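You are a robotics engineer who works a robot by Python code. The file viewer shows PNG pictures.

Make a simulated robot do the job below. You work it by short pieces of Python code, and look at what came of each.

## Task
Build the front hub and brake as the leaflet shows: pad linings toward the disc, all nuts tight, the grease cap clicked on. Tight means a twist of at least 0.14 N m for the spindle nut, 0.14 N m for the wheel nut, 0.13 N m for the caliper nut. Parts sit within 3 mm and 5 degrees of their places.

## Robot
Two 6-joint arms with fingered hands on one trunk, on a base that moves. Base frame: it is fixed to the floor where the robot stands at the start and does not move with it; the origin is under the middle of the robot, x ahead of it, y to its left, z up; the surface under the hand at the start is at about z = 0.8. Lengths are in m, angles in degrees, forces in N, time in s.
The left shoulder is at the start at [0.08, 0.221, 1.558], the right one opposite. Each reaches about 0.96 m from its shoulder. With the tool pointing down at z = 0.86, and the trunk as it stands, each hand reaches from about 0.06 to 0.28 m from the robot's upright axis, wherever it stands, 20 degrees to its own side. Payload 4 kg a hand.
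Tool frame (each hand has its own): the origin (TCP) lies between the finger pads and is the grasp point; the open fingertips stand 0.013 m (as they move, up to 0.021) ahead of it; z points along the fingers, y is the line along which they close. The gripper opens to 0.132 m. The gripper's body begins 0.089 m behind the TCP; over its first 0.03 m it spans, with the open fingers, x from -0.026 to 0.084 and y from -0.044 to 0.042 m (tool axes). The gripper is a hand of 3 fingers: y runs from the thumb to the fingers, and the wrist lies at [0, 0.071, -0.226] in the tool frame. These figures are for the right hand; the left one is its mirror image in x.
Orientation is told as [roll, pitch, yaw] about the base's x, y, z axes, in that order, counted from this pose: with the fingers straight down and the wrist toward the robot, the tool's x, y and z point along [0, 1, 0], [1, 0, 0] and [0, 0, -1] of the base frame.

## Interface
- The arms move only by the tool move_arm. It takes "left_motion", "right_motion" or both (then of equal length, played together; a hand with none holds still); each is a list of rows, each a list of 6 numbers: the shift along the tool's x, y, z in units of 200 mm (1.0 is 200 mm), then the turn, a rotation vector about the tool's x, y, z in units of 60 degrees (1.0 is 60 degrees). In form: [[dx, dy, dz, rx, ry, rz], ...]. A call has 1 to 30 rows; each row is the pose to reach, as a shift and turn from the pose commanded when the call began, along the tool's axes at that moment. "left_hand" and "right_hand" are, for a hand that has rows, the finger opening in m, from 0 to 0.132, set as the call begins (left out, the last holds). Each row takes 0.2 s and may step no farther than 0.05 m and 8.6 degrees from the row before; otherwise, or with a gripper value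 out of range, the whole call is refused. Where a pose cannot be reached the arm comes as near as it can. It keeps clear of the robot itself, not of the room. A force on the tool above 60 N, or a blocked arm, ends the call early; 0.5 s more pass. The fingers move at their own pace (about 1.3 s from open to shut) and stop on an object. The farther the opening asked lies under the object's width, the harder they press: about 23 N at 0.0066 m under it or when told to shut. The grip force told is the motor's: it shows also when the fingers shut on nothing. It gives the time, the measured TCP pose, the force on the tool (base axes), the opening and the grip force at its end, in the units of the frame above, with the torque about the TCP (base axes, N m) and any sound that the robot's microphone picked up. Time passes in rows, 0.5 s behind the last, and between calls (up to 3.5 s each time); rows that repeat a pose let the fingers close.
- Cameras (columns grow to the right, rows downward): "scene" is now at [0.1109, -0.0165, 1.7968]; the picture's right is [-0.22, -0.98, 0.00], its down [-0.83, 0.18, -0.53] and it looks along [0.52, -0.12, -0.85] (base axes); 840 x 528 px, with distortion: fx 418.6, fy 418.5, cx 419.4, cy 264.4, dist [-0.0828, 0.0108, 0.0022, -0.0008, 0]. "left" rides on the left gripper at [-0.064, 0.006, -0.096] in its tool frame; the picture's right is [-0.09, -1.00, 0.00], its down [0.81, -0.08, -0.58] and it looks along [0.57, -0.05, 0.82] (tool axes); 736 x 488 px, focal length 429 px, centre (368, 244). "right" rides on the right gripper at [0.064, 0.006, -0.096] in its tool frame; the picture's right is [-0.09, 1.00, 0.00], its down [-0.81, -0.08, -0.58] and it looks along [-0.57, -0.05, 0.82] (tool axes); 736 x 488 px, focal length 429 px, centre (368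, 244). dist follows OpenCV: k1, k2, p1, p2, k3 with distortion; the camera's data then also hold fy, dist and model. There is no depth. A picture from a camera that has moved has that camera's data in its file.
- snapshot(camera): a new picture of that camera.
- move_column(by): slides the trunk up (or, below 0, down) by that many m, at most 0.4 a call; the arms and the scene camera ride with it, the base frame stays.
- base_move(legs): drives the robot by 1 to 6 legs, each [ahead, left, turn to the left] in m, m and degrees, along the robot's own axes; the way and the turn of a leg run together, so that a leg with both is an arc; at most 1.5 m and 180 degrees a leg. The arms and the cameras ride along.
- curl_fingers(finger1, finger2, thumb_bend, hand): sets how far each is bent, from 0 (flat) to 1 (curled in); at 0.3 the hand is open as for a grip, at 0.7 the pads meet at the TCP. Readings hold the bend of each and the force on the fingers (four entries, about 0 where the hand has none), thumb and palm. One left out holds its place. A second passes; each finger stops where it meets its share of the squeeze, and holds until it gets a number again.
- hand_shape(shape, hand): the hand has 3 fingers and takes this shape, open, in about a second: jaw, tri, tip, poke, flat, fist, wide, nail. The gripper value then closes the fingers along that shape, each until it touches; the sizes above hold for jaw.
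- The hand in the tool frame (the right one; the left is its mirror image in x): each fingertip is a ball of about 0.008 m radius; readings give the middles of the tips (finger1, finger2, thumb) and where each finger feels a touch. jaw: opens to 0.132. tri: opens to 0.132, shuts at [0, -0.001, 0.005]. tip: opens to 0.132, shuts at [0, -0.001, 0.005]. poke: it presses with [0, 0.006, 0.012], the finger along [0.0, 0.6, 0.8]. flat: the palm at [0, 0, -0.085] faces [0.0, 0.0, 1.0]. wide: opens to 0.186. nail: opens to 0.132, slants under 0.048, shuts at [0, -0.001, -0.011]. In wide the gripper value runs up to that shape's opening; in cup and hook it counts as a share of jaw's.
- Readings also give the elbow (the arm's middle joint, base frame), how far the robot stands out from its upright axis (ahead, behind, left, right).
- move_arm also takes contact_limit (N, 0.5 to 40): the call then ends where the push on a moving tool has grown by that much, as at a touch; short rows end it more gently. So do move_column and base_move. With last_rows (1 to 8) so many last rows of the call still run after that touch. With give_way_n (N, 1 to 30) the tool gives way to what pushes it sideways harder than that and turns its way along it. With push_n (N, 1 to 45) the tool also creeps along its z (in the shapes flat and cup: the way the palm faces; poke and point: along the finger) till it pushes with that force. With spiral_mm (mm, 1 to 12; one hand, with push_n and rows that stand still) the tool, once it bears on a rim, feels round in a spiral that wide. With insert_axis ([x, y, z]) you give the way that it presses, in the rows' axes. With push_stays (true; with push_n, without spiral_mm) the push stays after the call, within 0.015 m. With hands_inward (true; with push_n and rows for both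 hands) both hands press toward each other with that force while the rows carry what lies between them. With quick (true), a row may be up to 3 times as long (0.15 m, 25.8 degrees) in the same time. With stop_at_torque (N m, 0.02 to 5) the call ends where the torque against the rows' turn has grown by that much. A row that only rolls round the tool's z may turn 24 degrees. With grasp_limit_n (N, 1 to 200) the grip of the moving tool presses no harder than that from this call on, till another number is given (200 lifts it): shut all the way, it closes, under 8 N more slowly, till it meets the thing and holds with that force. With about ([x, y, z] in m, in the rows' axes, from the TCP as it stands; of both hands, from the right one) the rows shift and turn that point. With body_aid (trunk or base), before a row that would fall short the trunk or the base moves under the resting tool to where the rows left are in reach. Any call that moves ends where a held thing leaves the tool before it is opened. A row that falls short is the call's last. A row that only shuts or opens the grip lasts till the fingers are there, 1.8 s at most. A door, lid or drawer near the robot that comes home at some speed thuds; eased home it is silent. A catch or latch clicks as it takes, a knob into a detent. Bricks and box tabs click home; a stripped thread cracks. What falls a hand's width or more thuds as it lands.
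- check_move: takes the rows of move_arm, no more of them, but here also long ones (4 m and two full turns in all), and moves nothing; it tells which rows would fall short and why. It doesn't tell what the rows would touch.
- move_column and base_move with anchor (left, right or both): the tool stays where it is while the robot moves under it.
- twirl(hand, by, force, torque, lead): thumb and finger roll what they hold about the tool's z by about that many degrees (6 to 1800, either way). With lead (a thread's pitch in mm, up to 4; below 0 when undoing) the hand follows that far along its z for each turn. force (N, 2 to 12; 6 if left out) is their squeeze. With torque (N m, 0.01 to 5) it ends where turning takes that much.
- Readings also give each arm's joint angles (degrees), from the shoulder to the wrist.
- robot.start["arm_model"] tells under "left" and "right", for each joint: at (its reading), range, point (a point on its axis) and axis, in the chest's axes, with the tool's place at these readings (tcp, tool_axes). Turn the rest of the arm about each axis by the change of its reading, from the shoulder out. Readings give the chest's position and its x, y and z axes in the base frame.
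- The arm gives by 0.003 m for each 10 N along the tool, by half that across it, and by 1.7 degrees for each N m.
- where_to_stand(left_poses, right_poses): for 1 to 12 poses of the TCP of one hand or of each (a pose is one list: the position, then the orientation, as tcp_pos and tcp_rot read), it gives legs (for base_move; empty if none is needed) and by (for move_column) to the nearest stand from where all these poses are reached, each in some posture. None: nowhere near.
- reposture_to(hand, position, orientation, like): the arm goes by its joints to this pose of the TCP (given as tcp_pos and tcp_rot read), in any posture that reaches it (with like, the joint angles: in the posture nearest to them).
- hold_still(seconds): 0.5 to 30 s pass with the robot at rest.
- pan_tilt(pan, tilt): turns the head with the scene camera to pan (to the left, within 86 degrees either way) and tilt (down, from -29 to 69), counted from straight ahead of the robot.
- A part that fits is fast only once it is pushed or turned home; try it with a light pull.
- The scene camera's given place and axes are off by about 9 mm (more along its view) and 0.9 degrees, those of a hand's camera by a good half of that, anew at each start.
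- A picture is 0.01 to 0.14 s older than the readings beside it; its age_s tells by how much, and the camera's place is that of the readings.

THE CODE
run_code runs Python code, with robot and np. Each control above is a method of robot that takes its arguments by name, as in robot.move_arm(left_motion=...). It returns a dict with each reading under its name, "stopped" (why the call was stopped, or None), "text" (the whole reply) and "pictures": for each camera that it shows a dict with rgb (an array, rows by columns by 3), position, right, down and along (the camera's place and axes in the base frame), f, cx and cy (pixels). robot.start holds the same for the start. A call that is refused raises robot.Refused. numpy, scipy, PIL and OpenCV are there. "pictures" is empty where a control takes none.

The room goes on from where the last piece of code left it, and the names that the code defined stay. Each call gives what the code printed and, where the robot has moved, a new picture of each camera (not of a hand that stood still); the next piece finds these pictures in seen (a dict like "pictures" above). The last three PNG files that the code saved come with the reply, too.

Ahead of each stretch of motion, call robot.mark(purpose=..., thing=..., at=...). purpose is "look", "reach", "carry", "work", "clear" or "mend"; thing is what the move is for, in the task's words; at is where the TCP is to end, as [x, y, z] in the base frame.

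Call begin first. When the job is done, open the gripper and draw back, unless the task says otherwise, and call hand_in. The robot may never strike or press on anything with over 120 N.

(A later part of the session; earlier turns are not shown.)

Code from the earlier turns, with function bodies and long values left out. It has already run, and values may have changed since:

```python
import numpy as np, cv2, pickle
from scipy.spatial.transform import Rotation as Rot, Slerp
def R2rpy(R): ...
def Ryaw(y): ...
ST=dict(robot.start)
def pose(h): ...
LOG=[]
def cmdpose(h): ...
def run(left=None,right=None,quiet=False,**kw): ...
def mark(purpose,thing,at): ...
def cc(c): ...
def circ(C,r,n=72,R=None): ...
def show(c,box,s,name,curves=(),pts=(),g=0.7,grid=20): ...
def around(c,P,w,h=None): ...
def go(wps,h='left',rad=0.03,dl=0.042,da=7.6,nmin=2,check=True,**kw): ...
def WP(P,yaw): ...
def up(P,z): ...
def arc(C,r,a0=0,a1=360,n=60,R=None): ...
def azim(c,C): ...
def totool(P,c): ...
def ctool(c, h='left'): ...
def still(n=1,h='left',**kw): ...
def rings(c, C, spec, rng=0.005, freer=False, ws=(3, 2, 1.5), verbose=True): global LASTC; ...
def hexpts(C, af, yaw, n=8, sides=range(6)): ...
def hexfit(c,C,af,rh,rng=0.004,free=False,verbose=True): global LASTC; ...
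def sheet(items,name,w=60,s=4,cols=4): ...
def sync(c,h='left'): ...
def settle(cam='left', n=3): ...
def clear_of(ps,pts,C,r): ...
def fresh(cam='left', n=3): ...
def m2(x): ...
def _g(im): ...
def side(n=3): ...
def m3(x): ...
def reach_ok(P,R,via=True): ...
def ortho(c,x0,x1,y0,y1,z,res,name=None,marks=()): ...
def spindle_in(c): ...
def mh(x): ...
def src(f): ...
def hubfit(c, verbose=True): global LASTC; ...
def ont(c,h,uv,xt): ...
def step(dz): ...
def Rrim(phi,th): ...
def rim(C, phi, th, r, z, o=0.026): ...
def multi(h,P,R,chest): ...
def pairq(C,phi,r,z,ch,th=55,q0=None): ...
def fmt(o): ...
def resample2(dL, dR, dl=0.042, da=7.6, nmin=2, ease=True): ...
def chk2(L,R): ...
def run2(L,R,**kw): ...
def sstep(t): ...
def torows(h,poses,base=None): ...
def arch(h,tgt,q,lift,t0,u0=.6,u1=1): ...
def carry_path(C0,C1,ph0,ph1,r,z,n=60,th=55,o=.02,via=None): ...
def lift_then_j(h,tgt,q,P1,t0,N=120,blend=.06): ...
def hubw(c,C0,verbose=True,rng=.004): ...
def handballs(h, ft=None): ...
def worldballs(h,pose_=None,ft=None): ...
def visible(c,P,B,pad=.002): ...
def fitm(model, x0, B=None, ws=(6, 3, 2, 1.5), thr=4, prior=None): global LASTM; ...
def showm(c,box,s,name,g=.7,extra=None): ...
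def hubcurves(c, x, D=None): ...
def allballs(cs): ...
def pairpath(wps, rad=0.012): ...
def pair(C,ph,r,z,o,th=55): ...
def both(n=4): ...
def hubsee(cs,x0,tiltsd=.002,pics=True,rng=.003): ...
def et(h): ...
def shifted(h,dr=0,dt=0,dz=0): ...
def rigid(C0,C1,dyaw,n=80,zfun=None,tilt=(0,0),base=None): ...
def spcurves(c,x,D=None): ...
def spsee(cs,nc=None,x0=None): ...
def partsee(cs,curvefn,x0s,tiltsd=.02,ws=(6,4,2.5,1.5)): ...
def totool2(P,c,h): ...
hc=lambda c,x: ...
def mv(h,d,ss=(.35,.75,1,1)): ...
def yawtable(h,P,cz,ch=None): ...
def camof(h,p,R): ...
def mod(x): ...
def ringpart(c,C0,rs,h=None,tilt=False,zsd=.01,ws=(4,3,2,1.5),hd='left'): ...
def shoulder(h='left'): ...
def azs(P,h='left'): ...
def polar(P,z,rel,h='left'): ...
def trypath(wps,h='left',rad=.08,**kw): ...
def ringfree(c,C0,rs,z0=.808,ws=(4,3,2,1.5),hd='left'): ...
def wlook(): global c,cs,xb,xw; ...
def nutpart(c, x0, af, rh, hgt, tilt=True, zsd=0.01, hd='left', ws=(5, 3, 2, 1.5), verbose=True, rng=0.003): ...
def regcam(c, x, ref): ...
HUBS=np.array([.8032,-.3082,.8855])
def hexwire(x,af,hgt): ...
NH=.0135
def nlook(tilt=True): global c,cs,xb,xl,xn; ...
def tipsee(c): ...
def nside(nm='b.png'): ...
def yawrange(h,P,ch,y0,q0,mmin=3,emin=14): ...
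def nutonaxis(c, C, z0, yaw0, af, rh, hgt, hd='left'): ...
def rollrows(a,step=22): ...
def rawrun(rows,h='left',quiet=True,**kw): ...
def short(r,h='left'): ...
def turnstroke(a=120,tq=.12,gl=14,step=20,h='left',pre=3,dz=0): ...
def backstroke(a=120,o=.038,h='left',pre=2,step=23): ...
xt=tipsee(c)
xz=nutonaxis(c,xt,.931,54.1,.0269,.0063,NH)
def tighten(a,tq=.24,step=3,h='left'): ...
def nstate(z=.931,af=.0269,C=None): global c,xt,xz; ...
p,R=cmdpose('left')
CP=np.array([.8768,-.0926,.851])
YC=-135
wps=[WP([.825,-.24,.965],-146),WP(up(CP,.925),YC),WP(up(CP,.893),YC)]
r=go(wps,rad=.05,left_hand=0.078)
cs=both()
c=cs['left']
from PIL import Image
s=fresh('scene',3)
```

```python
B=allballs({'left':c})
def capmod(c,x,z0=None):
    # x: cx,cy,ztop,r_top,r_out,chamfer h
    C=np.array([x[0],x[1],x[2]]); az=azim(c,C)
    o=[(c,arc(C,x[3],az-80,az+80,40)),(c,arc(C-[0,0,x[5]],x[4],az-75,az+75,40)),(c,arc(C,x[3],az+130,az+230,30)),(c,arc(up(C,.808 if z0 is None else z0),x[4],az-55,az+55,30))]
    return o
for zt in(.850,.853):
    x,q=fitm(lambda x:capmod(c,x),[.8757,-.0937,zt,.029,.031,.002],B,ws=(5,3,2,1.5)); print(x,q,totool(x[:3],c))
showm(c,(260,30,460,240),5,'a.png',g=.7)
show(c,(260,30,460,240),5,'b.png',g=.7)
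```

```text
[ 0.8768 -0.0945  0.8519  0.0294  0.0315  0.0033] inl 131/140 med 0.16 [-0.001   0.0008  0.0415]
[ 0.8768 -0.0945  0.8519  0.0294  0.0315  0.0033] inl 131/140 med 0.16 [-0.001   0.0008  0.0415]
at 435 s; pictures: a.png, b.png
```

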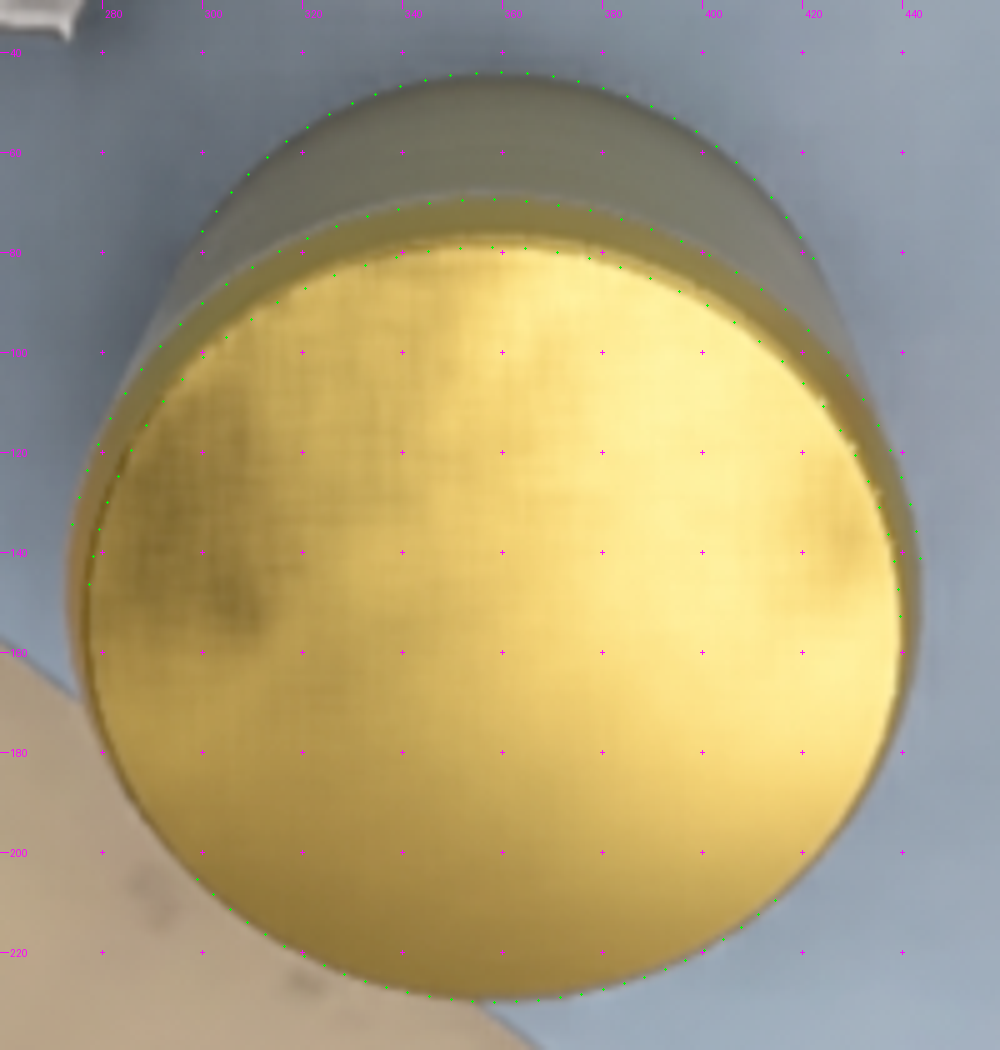

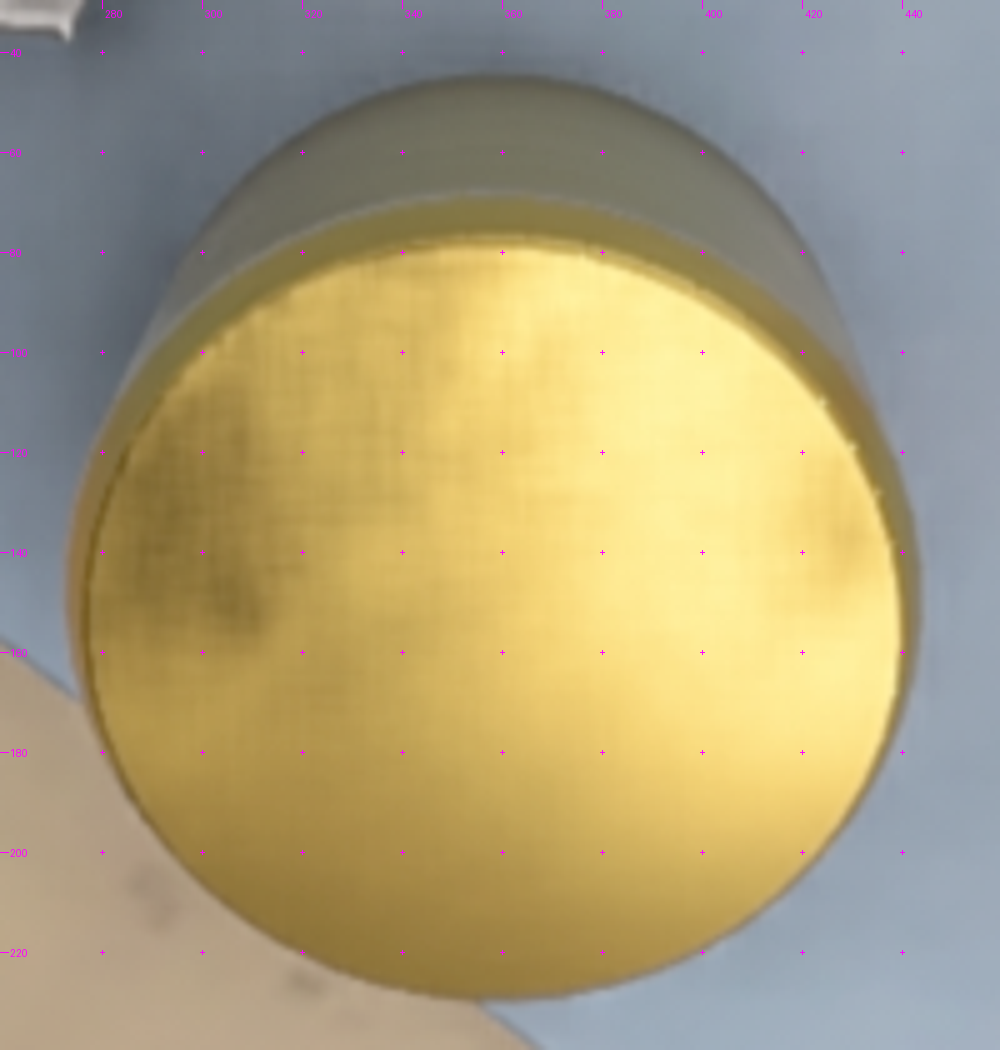

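```python
print([k for k in ST.keys() if k.startswith('left')]); print(ST.get('left_fingertips'))
CP=np.array([.8768,-.0945,.8519]); R=Ryaw(-135)
tg=up(CP,.843)+R@np.array([0,.001,0])
mark('reach','grease cap',tg)
r=go([(up(tg,.872),R),(tg,R)],dl=.02); 
settle(); c=fresh(); x,q=fitm(lambda x:capmod(c,x),[.8768,-.0945,.8519,.0294,.0315,.0033],allballs({'left':c}),ws=(5,3,2,1.5),prior=[.01,.01,.01,.0001,.0001,.0001]); print(x,q,totool(x[:3],c))
showm(c,(160,100,560,488),2.5,'a.png')
```

```text
['left_tcp_pos', 'left_tcp_rot', 'left_force', 'left_ft_torque', 'left_opening', 'left_grip_force', 'left_shape', 'left_bend', 'left_finger forces', 'left_fingertips', 'left_joint angles', 'left_elbow', "left joints allow a turn about the tool's z of", 'left_mean force', 'left_touch']
[[-0.0123, 0.0455, 0.0059], [0.0122, 0.0469, 0.0043], [-0.0002, -0.0474, 0.0036]]
!! off from commanded left [-0.0011  0.0035 -0.0006] 0.24487766449525877
t=435.9 stopped=None
 left pos [0.875, -0.0917, 0.8424] rot [0.1, -0.1, -135.2] F [0.0, 1.4, -0.4] T [0.0, 0.0, 0.01] open 0.0774 grip 0.1
 left joints allow a turn about the tool's z of: [60.0, -280.0]
[ 0.8784 -0.0937  0.8514  0.0296  0.0319  0.0033] inl 126/138 med 0.17 [ 0.0003 -0.0006 -0.0085]
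at 436 s; pictures: scene, left, a.png
```

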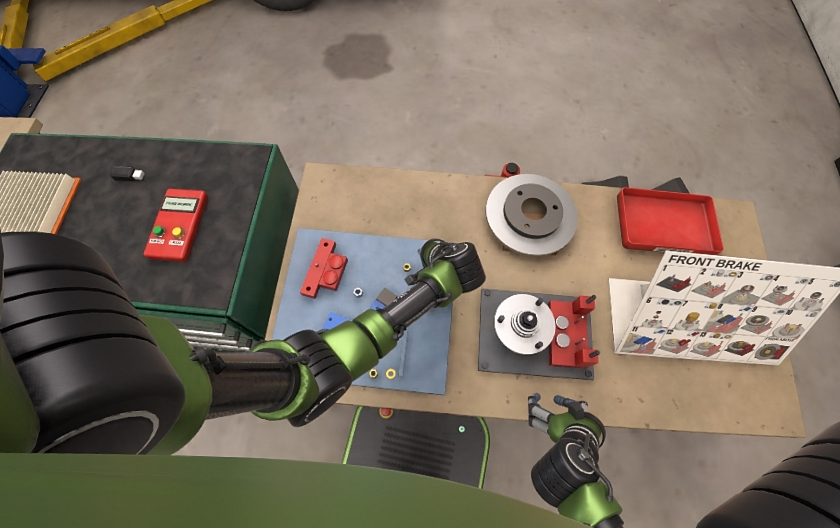

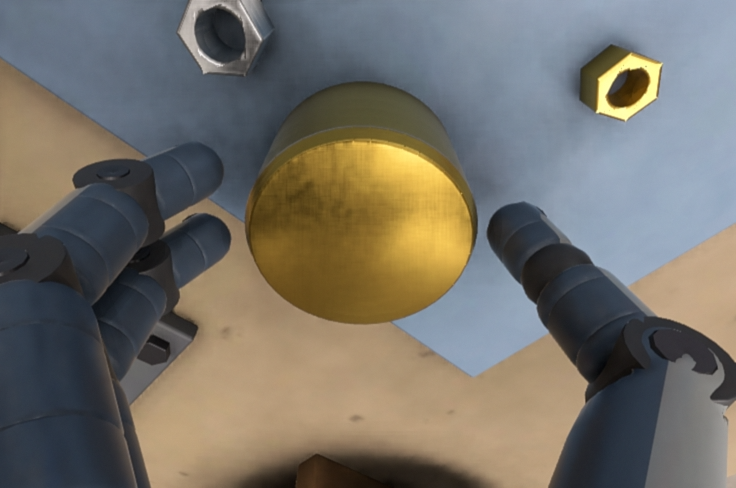

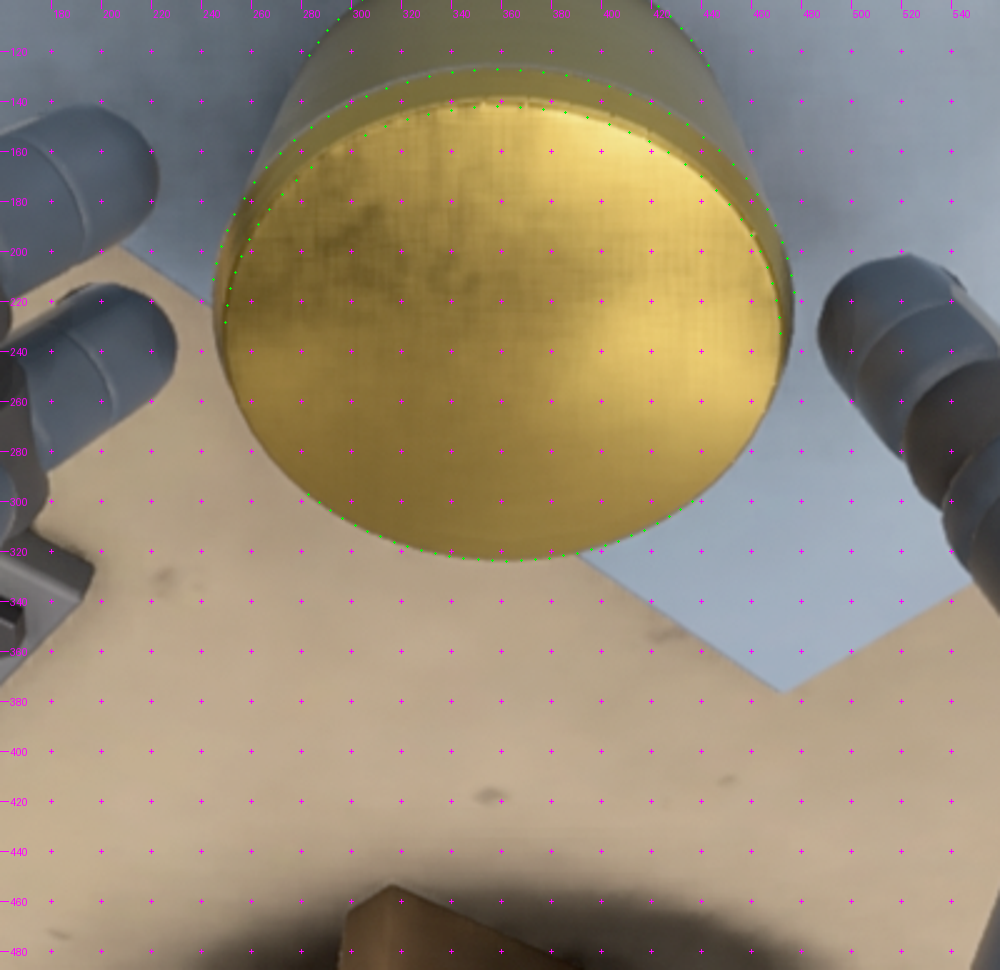

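```python
sync(c)
r=still(3,left_hand=0.052,grasp_limit_n=18)
print(ST['left_finger forces'],ST['left_fingertips'])
settle(); c=fresh()
def capheld(c,x):
    # top centre, tilt x, tilt y
    C=np.array(x[:3]); Q=Rot.from_rotvec([x[3],x[4],0]).as_matrix(); az=azim(c,C); n=Q[:,2]
    return [(c,arc(C,.0295,az-80,az+80,40,R=Q)),(c,arc(C-n*.0033,.0316,az-75,az+75,40,R=Q)),(c,arc(C,.0295,az+130,az+230,30,R=Q)),(c,arc(C-n*.0438,.0316,az-48,az+48,30,R=Q))]
x,q=fitm(lambda x:capheld(c,x),[.878,-.094,.8515,0,0],allballs({'left':c}),ws=(5,3,2,1.5)); print(x,q,totool(x[:3],c)); CAPT=totool(x[:3],c)
R=Ryaw(-135); p=cmdpose('left')[0]
wps=[(up(p,.99),R),(up(HUBS,.992)-R@np.r_[CAPT[:2],0],R)]
trypath(wps,rad=.06)
```

```text
!! off from commanded left [-0.0031  0.0024 -0.0006] 0.17043724259713777
t=437.4 stopped=None
 left pos [0.8747, -0.0915, 0.8422] rot [0.2, -0.1, -135.2] F [0.1, 0.6, -0.3] T [0.03, 0.02, 0.0] open 0.0562 grip 14.4
 left_mean force: [-0.1, 0.32, -0.12]
 left_touch: [[-0.0092, 0.0326, 0.0049], [0.0104, 0.0303, 0.0051], [-0.0002, -0.0303, 0.0035]]
 right_mean force: [-0.06, 0.09, -0.02]
 left joints allow a turn about the tool's z of: [60.0, -280.0]
[7.5, 7.9, 0.0, 0.0, 15.4, 0.0] [[-0.0122, 0.0374, 0.005], [0.012, 0.0365, 0.0056], [0.0001, -0.0356, 0.0034]]
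[ 0.8762 -0.095   0.8524  0.0004 -0.0113] inl 112/137 med 0.26 [ 0.      0.0018 -0.0096]
10 {'err': 0.0, 'margin': 11.3, 'jump': 8.7, 'elbow': 74, 'q': [-60.0, 20.0, 0.0, 75.0, -40.0, -104.0, -82.0]} every row is in reach left fingertips at the last pose, as now bent (base frame): [[0.769, -0.325, 0.986], [0.786, -0.341, 0.986], [0.829, -0.282, 0.987]]
at 437 s; pictures: scene, left
```

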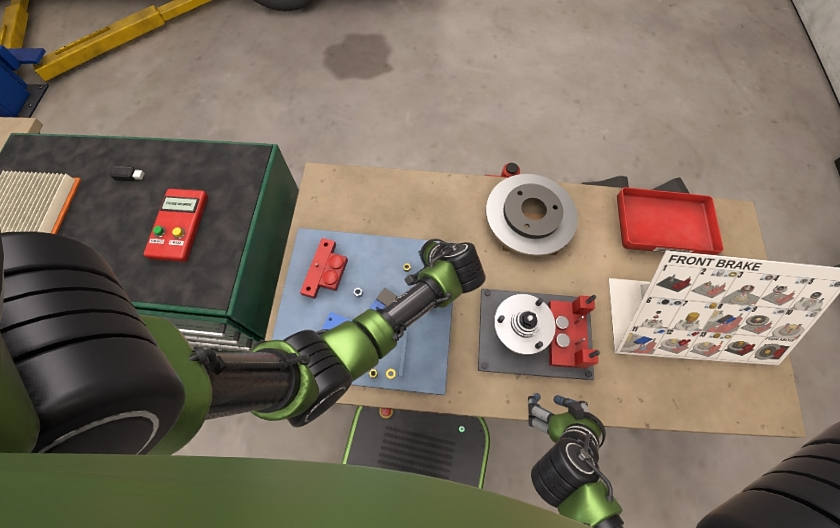

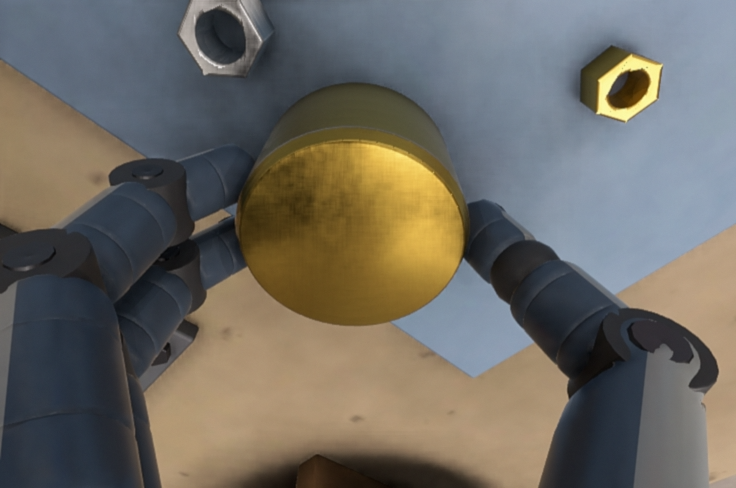

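```python
tg=up(HUBS,.98)-R@np.r_[CAPT[:2],0]
mark('carry','grease cap',up(tg,.932))
r=go([(up(p,1.0),R),(up(tg,1.0),R),(tg,R)],rad=.07,dl=.035)
cs=both(); c=cs['left']
x,q=fitm(lambda x:capheld(c,x),np.r_[ctool(c)[0]+ctool(c)[1]@CAPT,0,0],allballs({'left':c}),ws=(5,3,2,1.5)); print(x,q,totool(x[:3],c)); xcap=x
xl=partsee({'left':c},hc,np.r_[HUBS,0,0,-22],tiltsd=.002)
showm(c,(160,0,560,400),2.5,'a.png')
cr=cs['right']; xr=partsee({'right':cr},hc,np.r_[HUBS,0,0,-22],tiltsd=.002)['right']; crr=regcam(cr,xr,HUBS+[0,0,-.0006])
show(crr,(300,300,500,488),5,'b.png',[circ(up(HUBS,z),r_) for z,r_ in((.9048,.0287),(xcap[2]-.0438,.0316))],g=.5)
```

```text
t=440.4 stopped=None
 left pos [0.8031, -0.3077, 0.9791] rot [-0.1, 0.3, -134.7] F [-0.1, -0.3, 0.2] T [-0.02, -0.03, -0.05] open 0.0562 grip 14.4
 left_touch: [[-0.0087, 0.0324, 0.0057], [0.0101, 0.0313, 0.005], [-0.0003, -0.0302, 0.0038]]
 left joints allow a turn about the tool's z of: [90.0, -20.0]
[ 0.8014 -0.3089  0.9884  0.0108 -0.0133] inl 104/136 med 0.30 [ 0.0001  0.0019 -0.0096]
left [ 0.8027 -0.3087  0.8849] [-0.3178 -0.0128] inl 131/167 med 0.21 in tool [0.0013 0.0013 0.0939]
right [ 0.8016 -0.3087  0.8872] [0.3667 0.0081] inl 151/241 med 0.44 in tool [-0.1319  0.0001  0.1142]
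at 440 s; pictures: scene, left, a.png, b.png
```

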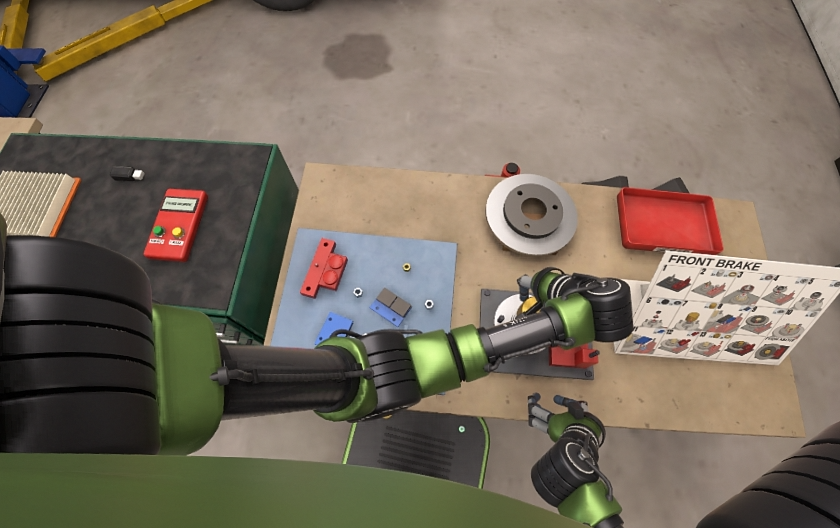

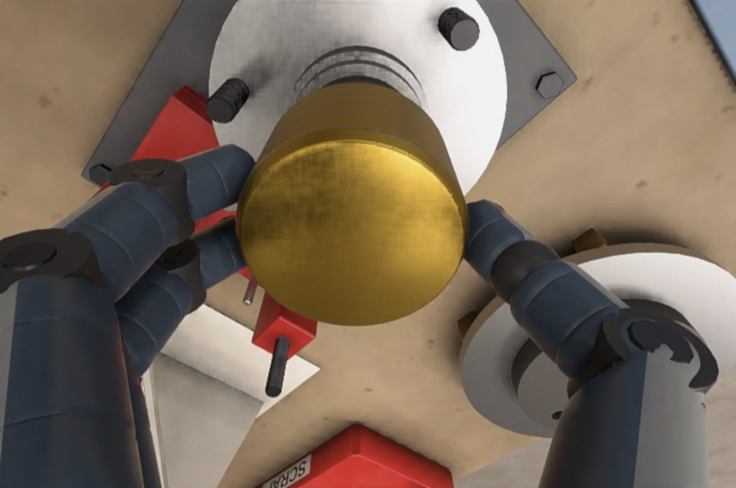

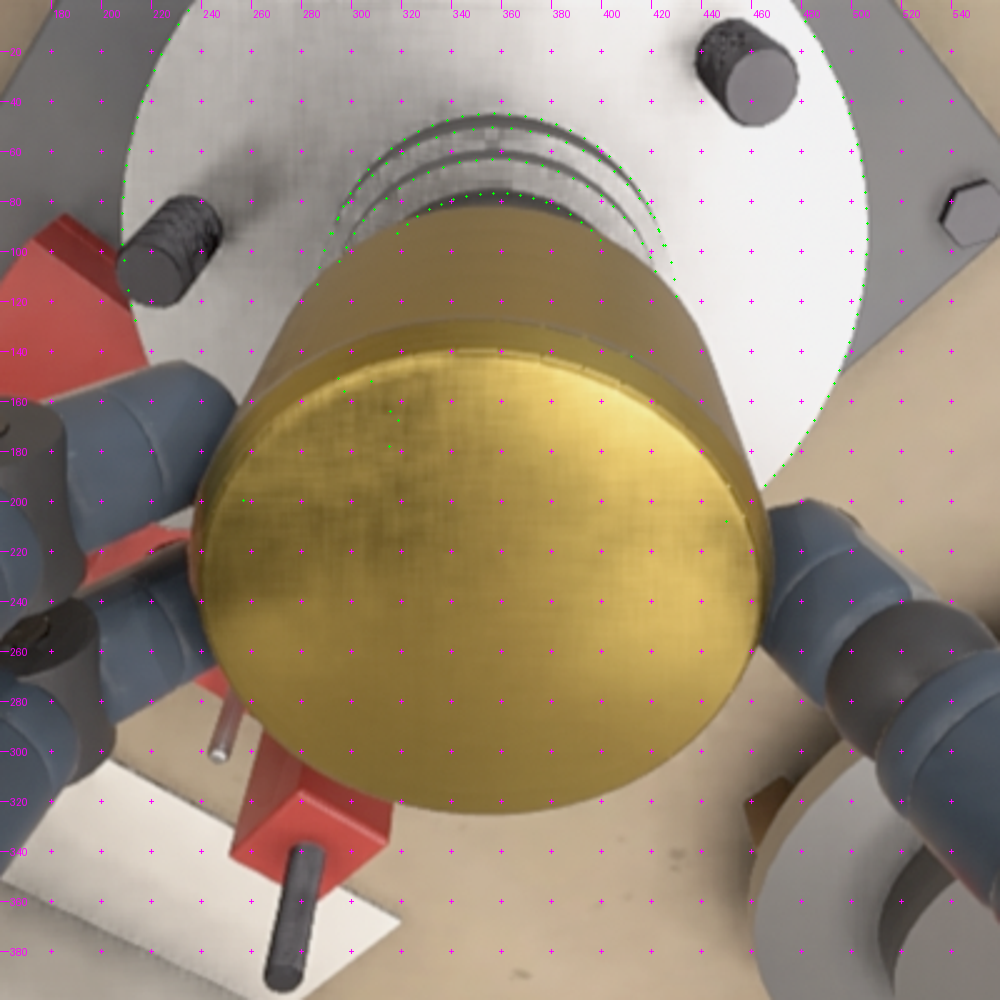

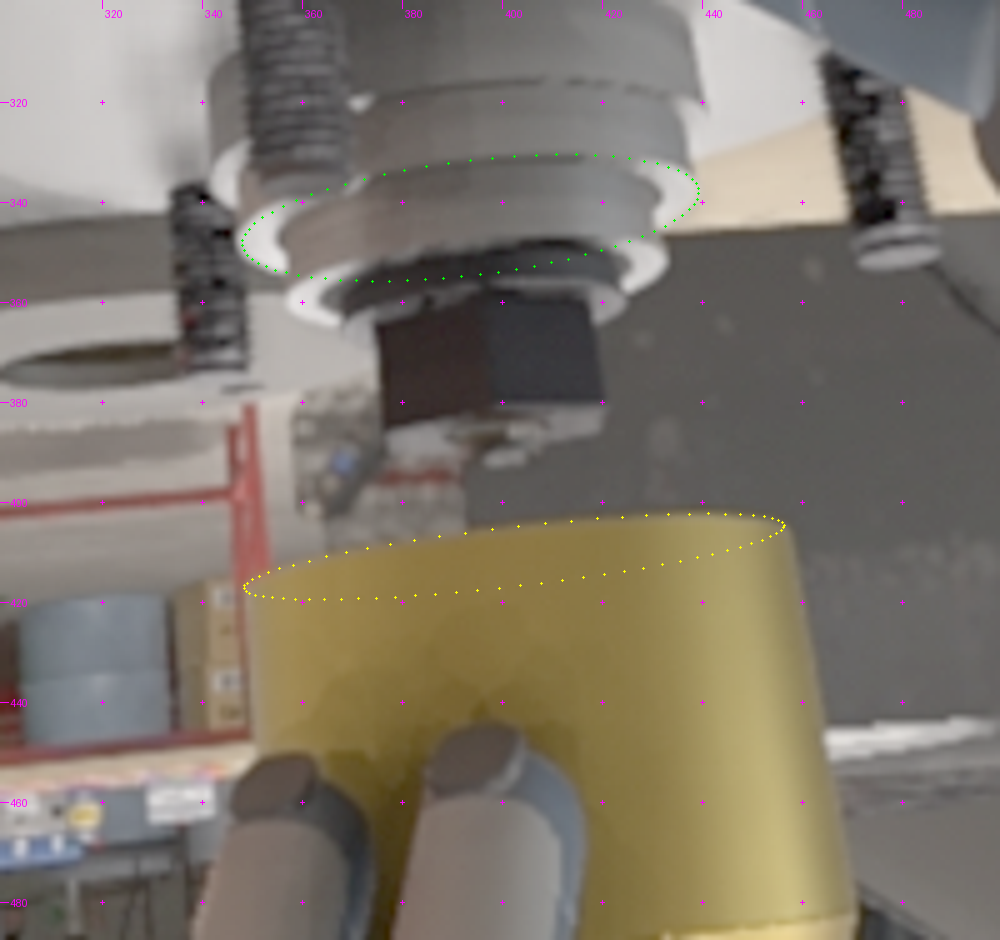

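```python
sync(c); p,R=cmdpose('left'); p=p+[.0006,-.0002,0]
ps=[(up(p,z),R) for z in(.972,.96,.95,.945,.941,.937,.933,.930)]
r=run(left=ps,contact_limit=4)
def capsee():
    global c,cs,crr,xcap
    cs=both(); c=cs['left']
    x,q=fitm(lambda x:capheld(c,x),np.r_[ctool(c)[0]+ctool(c)[1]@CAPT,0,0],allballs({'left':c}),ws=(5,3,2,1.5)); print(x,q,totool(x[:3],c)); xcap=x
    xl=partsee({'left':c},hc,np.r_[HUBS,0,0,-22],tiltsd=.002)
    cr=cs['right']; crr=regcam(cr,xr,HUBS+[0,0,-.0006])
    show(crr,(300,280,500,450),5,'b.png',[circ(up(HUBS,z),r_) for z,r_ in((.897,.0316),(xcap[2]-.0438,.0316))],g=.5)
capsee()
```

```text
t=443.5 stopped=stopped in row 8 (left hand): the force on the tool changed by as much as was asked; the commanded pose now lies on the row's line, as far along as the tool got
 left pos [0.8044, -0.3085, 0.9312] rot [-0.1, 0.3, -134.7] F [-0.7, 0.8, 0.3] T [-0.01, -0.02, 0.01] open 0.0560 grip 14.2
 left_touch: [[-0.0087, 0.0319, 0.0055], [0.0102, 0.0317, 0.0049], [-0.0004, -0.0299, 0.0039]]
 left joints allow a turn about the tool's z of: [90.0, -60.0]
 stopped in row 8 (left hand): the force on the tool changed by as much as was asked; the commanded pose now lies on the row's line, as far along as the tool got
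[ 0.8032 -0.3092  0.9421  0.0094 -0.0097] inl 105/134 med 0.28 [ 0.0001  0.0017 -0.0096]
left [ 0.8032 -0.3083  0.8861] [-0.0155 -0.0231] inl 97/127 med 0.25 in tool [-0.0002  0.0013  0.0465]
at 443 s; pictures: scene, left, b.png
```

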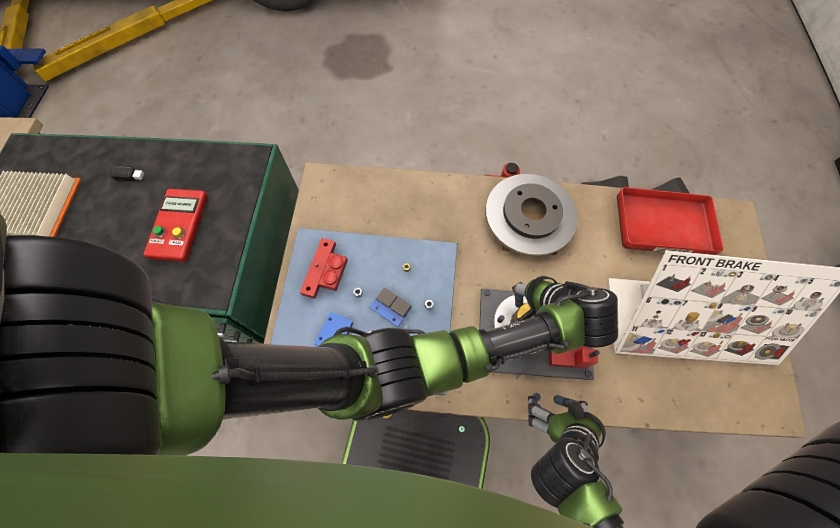

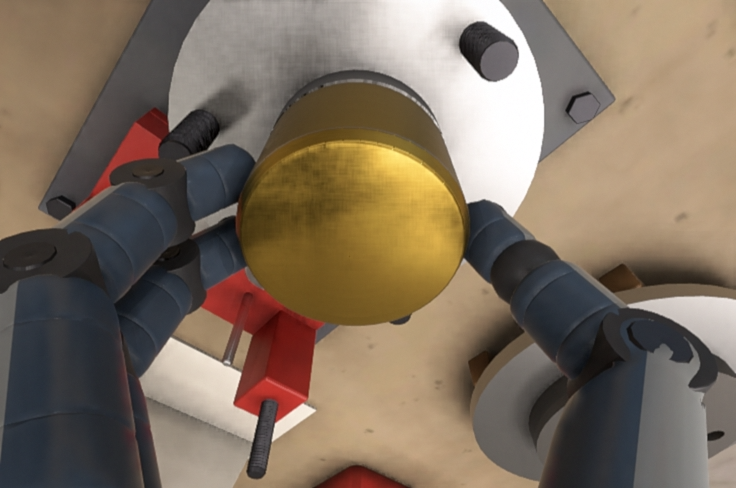

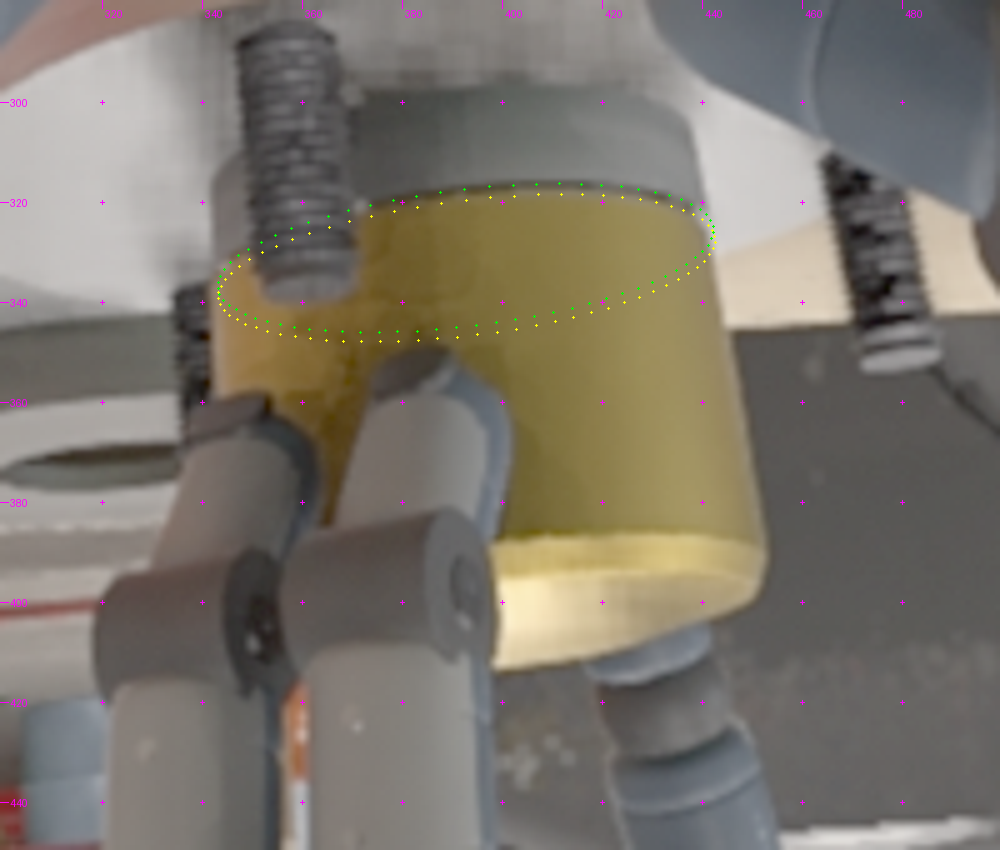

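```python
mark('work','grease cap',up(HUBS,.93))
sync(c); p,R=cmdpose('left')
r=run(left=[(p-[0,0,d],R) for d in(0,0,.0015,.003,.0045,.0045)],left_hand=0.044,grasp_limit_n=200)
print(r.get('heard'),r['text'][-600:])
capsee()
```

```text
t=444.9 stopped=None
 left pos [0.8032, -0.3083, 0.93] rot [0.0, 0.2, -134.7] F [-0.3, 0.4, 7.9] T [-0.08, 0.08, 0.0] open 0.0555 grip 23.1
 left_touch: [[-0.0094, 0.0313, 0.0047], [0.0106, 0.0311, 0.0056], [0.0001, -0.0298, 0.0034]]
 left joints allow a turn about the tool's z of: [90.0, -70.0]
None ight_finger forces: [0.1, 0.0, 0.1, 0.0, 0.0, 0.0]
right_fingertips: [[0.0125, 0.0208, 0.0048], [-0.0115, 0.0222, 0.0041], [0.0002, -0.0228, 0.0047]]
right_joint angles: [-38.1, -52.5, 0.0, 117.6, -50.0, -64.1, -37.9]
right_elbow: [0.2892, -0.5307, 1.3083]
left joints allow a turn about the tool's z of: [90.0, -70.0]
trunk travel left (down, up): [-0.816, 0.024]
robot x, y, heading: [0.4253, -0.138, 0.1]
stands out: [0.437, 0.29, 0.317, 0.47]
chest position: [0.425, -0.139, 1.5635]
chest axes: [[1.0, 0.0015, 0.0001], [-0.0015, 1.0, 0.0011], [-0.0001, -0.0011, 1.0]]
head pan, tilt: [12.0, 67.9]
[ 0.8028 -0.3097  0.9415  0.0058 -0.0176] inl 99/137 med 0.38 [-0.0002  0.0017 -0.0106]
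left [ 0.8032 -0.309   0.8857] [-0.001  -0.0151] inl 97/122 med 0.25 in tool [-0.0003  0.0011  0.0453]
at 445 s; pictures: scene, b.png
```

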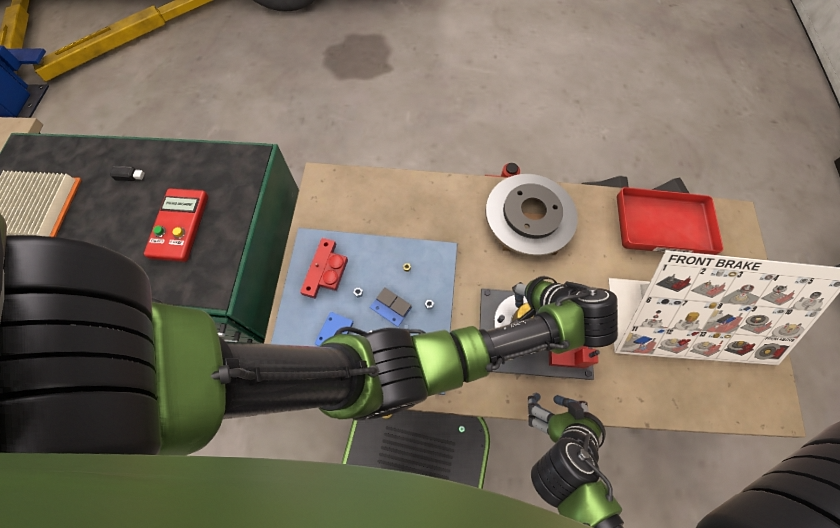

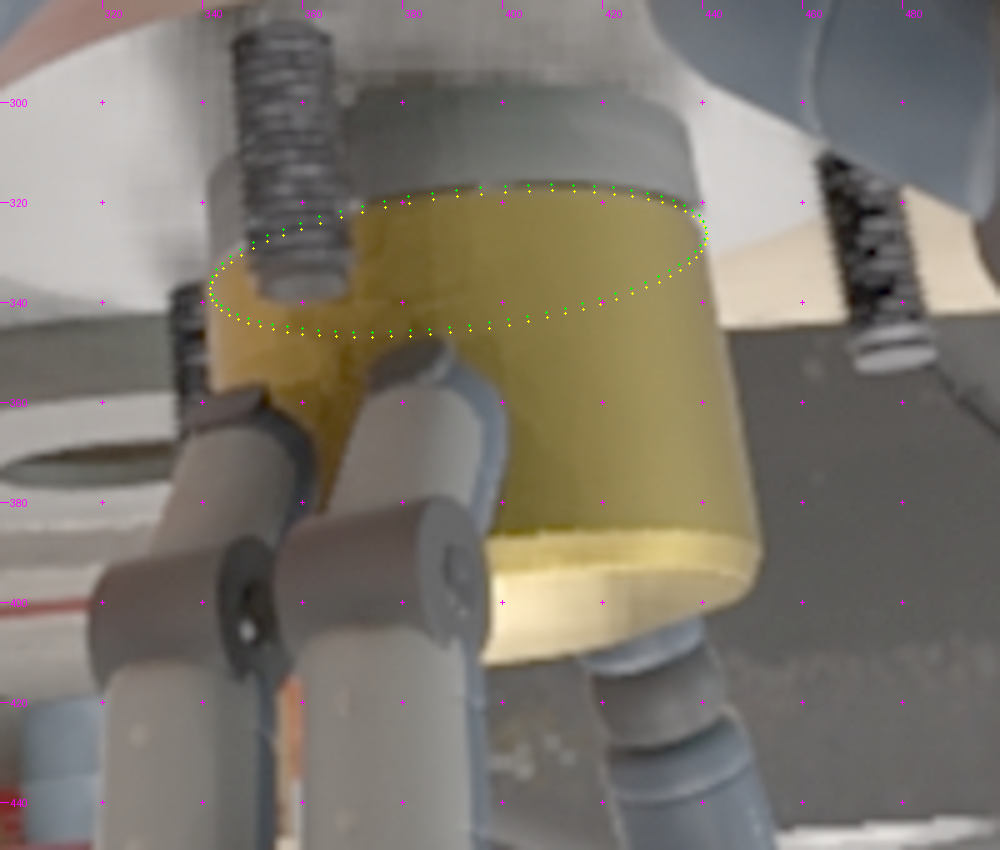

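```python
print([(l['time'],l.get('heard')) for l in LOG if l.get('heard')])
p,R=cmdpose('left'); c0=up(HUBS,0)-R@np.array([0,.001,0])
r=run(left=[(up(p,z),R) for z in(.9305,.932,.945,.958,.964)],left_hand=0.072)
r=run(left=[(up(c0,z),R) for z in(.964,.963,.961,.959)],left_hand=0.028)
capsee_=both(); show(regcam(capsee_['right'],xr,HUBS+[0,0,-.0006]),(300,280,500,450),5,'b.png',g=.5)
```

```text
[(63.2, 'thud')]
t=446.4 stopped=None
 left pos [0.8033, -0.3078, 0.962] rot [-0.1, 0.3, -134.7] F [1.2, 0.1, 0.0] T [0.03, 0.01, -0.03] open 0.0707 grip 0.0
 left joints allow a turn about the tool's z of: [90.0, -30.0]
t=448.6 stopped=None
 left pos [0.8028, -0.3074, 0.9587] rot [-0.1, 0.3, -134.7] F [0.5, 0.6, -0.4] T [-0.03, 0.01, 0.01] open 0.0274 grip 0.0
 left joints allow a turn about the tool's z of: [90.0, -30.0]
at 449 s; pictures: scene, left, b.png
```

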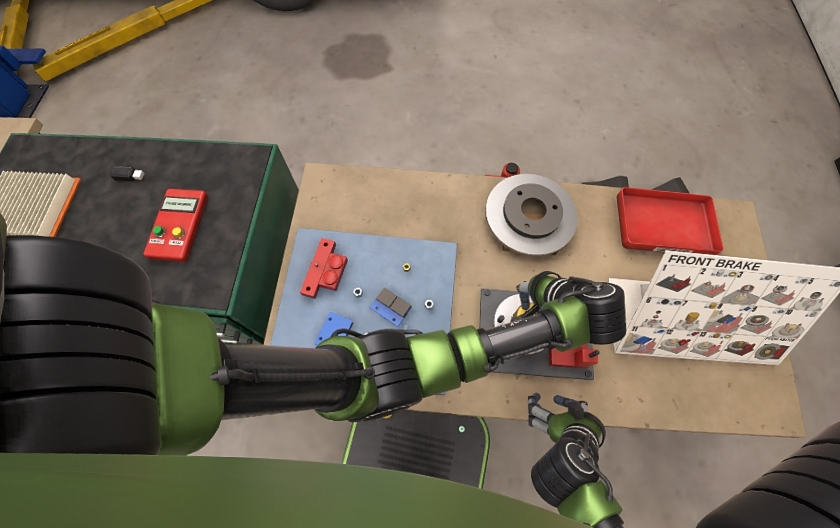

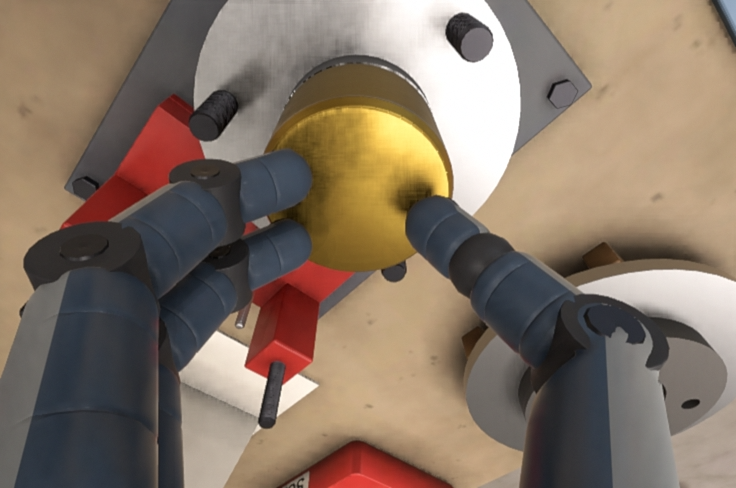

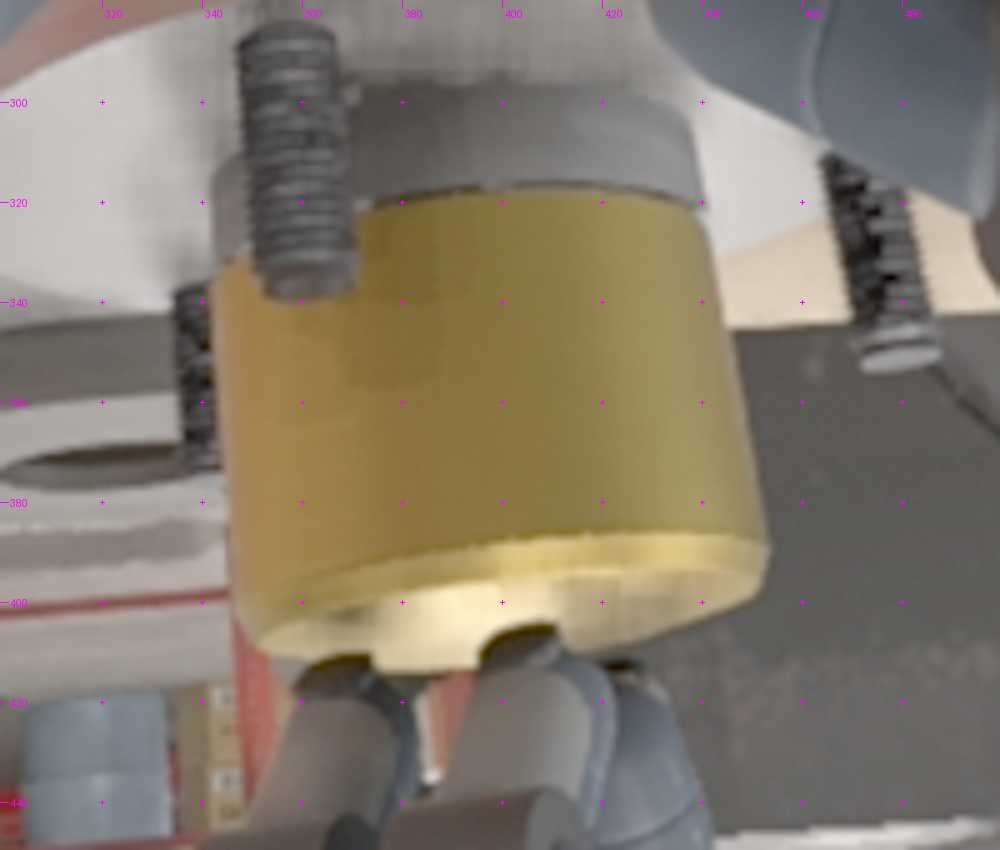

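```python
p,R=cmdpose('left')
r=run(left=[(up(p,z),R) for z in(.956,.953,.950,.948,.947,.947)],contact_limit=22)
print(r.get('heard'))
cs=both(); show(regcam(cs['right'],xr,HUBS+[0,0,-.0006]),(300,280,500,450),5,'b.png',g=.5)
```

```text
!! off from commanded left [-0.0018 -0.0002  0.0072] 0.24039062064204703
t=450.1 stopped=None
 left pos [0.8021, -0.3077, 0.9542] rot [0.0, 0.2, -134.7] F [-3.9, 3.6, 21.4] T [-0.05, 0.15, 0.0] open 0.0286 grip 0.1
 left_touch: [[-0.0069, 0.0196, 0.0142], [0.0065, 0.0197, 0.0127], [-0.0027, -0.0256, 0.0136]]
 left joints allow a turn about the tool's z of: [90.0, -40.0]
 heard: snap
snap
at 450 s; pictures: scene, left, b.png
```

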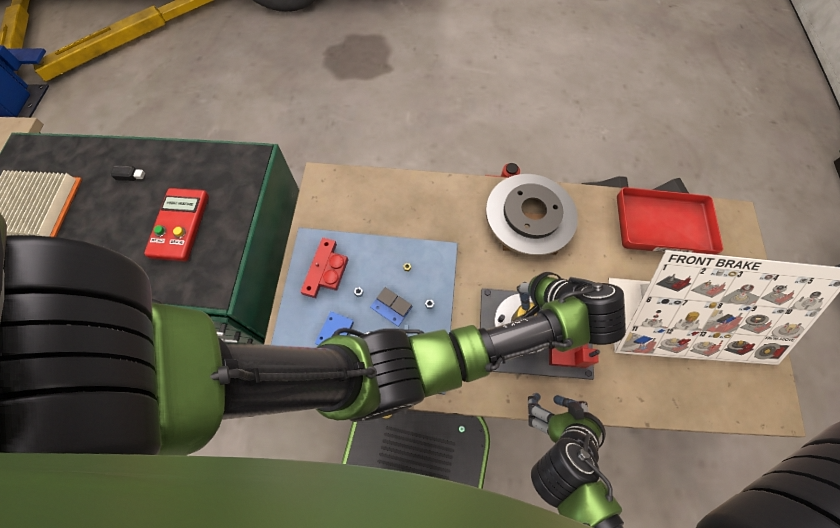

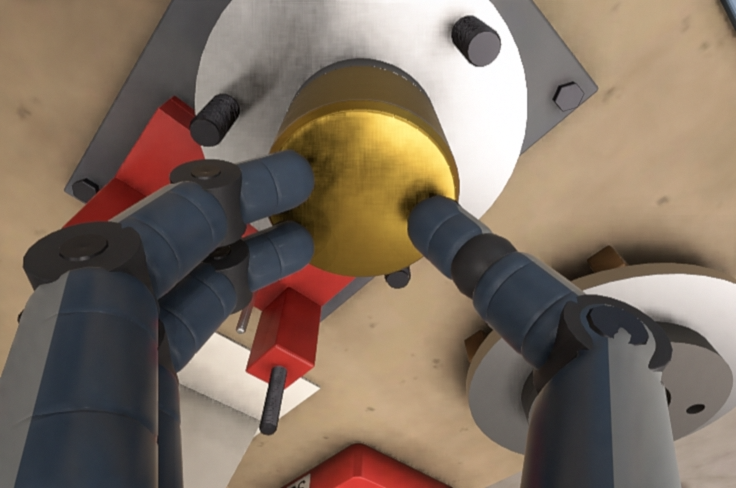

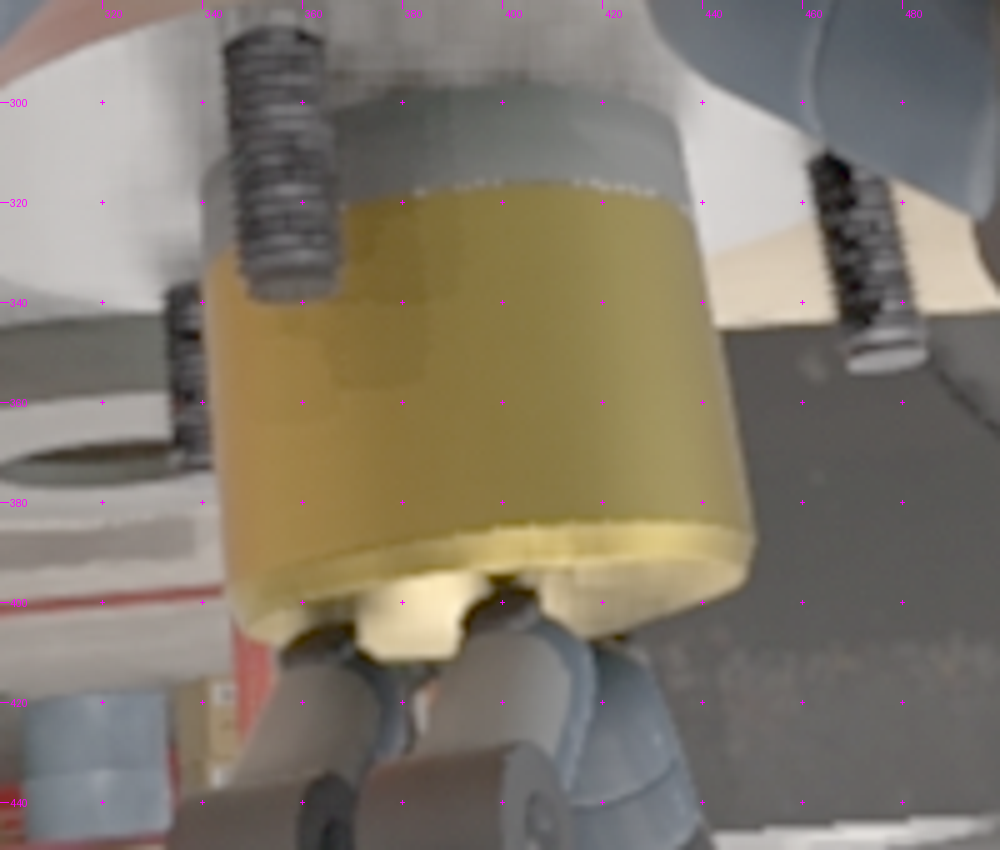

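```python
R=cmdpose('left')[1]; c0=up(HUBS,0)-R@np.array([0,.0015,0])
r=run(left=[(up(c0,z),R) for z in(.956,.960)])
r=run(left=[(up(c0,z),R) for z in(.960,.960,.958,.948,.938,.933)],left_hand=0.074)
r=still(2,left_hand=0.052,grasp_limit_n=14)
r=run(left=[(up(c0,z),R) for z in(.934,.935,.935,.935)])
capsee()
```

```text
t=451.1 stopped=None
 left pos [0.8021, -0.3071, 0.959] rot [-0.1, 0.3, -134.7] F [-0.1, -0.6, 0.3] T [0.0, 0.01, 0.01] open 0.0267 grip 0.1
 left joints allow a turn about the tool's z of: [90.0, -30.0]
t=453.4 stopped=None
 left pos [0.8044, -0.3057, 0.9329] rot [-0.1, 0.3, -134.7] F [-0.7, 0.3, -0.9] T [-0.01, 0.01, -0.02] open 0.0739 grip 0.1
 left joints allow a turn about the tool's z of: [90.0, -50.0]
t=454.8 stopped=None
 left pos [0.8046, -0.3056, 0.9326] rot [-0.1, 0.3, -134.7] F [0.5, 1.0, -0.2] T [-0.01, 0.02, 0.01] open 0.0563 grip 14.1
 left_mean force: [0.03, 0.02, 0.03]
 left_touch: [[-0.0092, 0.0308, 0.0054], [0.0099, 0.0325, 0.0046], [0.001, -0.0298, 0.004]]
 right_mean force: [-0.16, -0.06, -0.1]
 left joints allow a turn about the tool's z of: [90.0, -50.0]
t=455.7 stopped=None
 left pos [0.8044, -0.3056, 0.9328] rot [-0.1, 0.3, -134.7] F [1.5, 1.0, -2.4] T [-0.02, 0.05, -0.02] open 0.0562 grip 14.0
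 left_mean force: [1.4, -0.01, -2.62]
 left_touch: [[-0.0088, 0.0309, 0.0051], [0.0104, 0.0309, 0.0049], [0.0, -0.0299, 0.0047]]
 right_mean force: [0.03, 0.13, -0.43]
 left joints allow a turn about the tool's z of: [90.0, -50.0]
[ 0.8013 -0.3085  0.9415  0.0284  0.0093] inl 97/127 med 0.29 [-0.0001  0.0019 -0.0092]
left [ 0.8025 -0.309   0.8852] [ 0.0273 -0.0095] inl 99/126 med 0.19 in tool [0.0012 0.0016 0.0472]
at 456 s; pictures: scene, left, b.png
```

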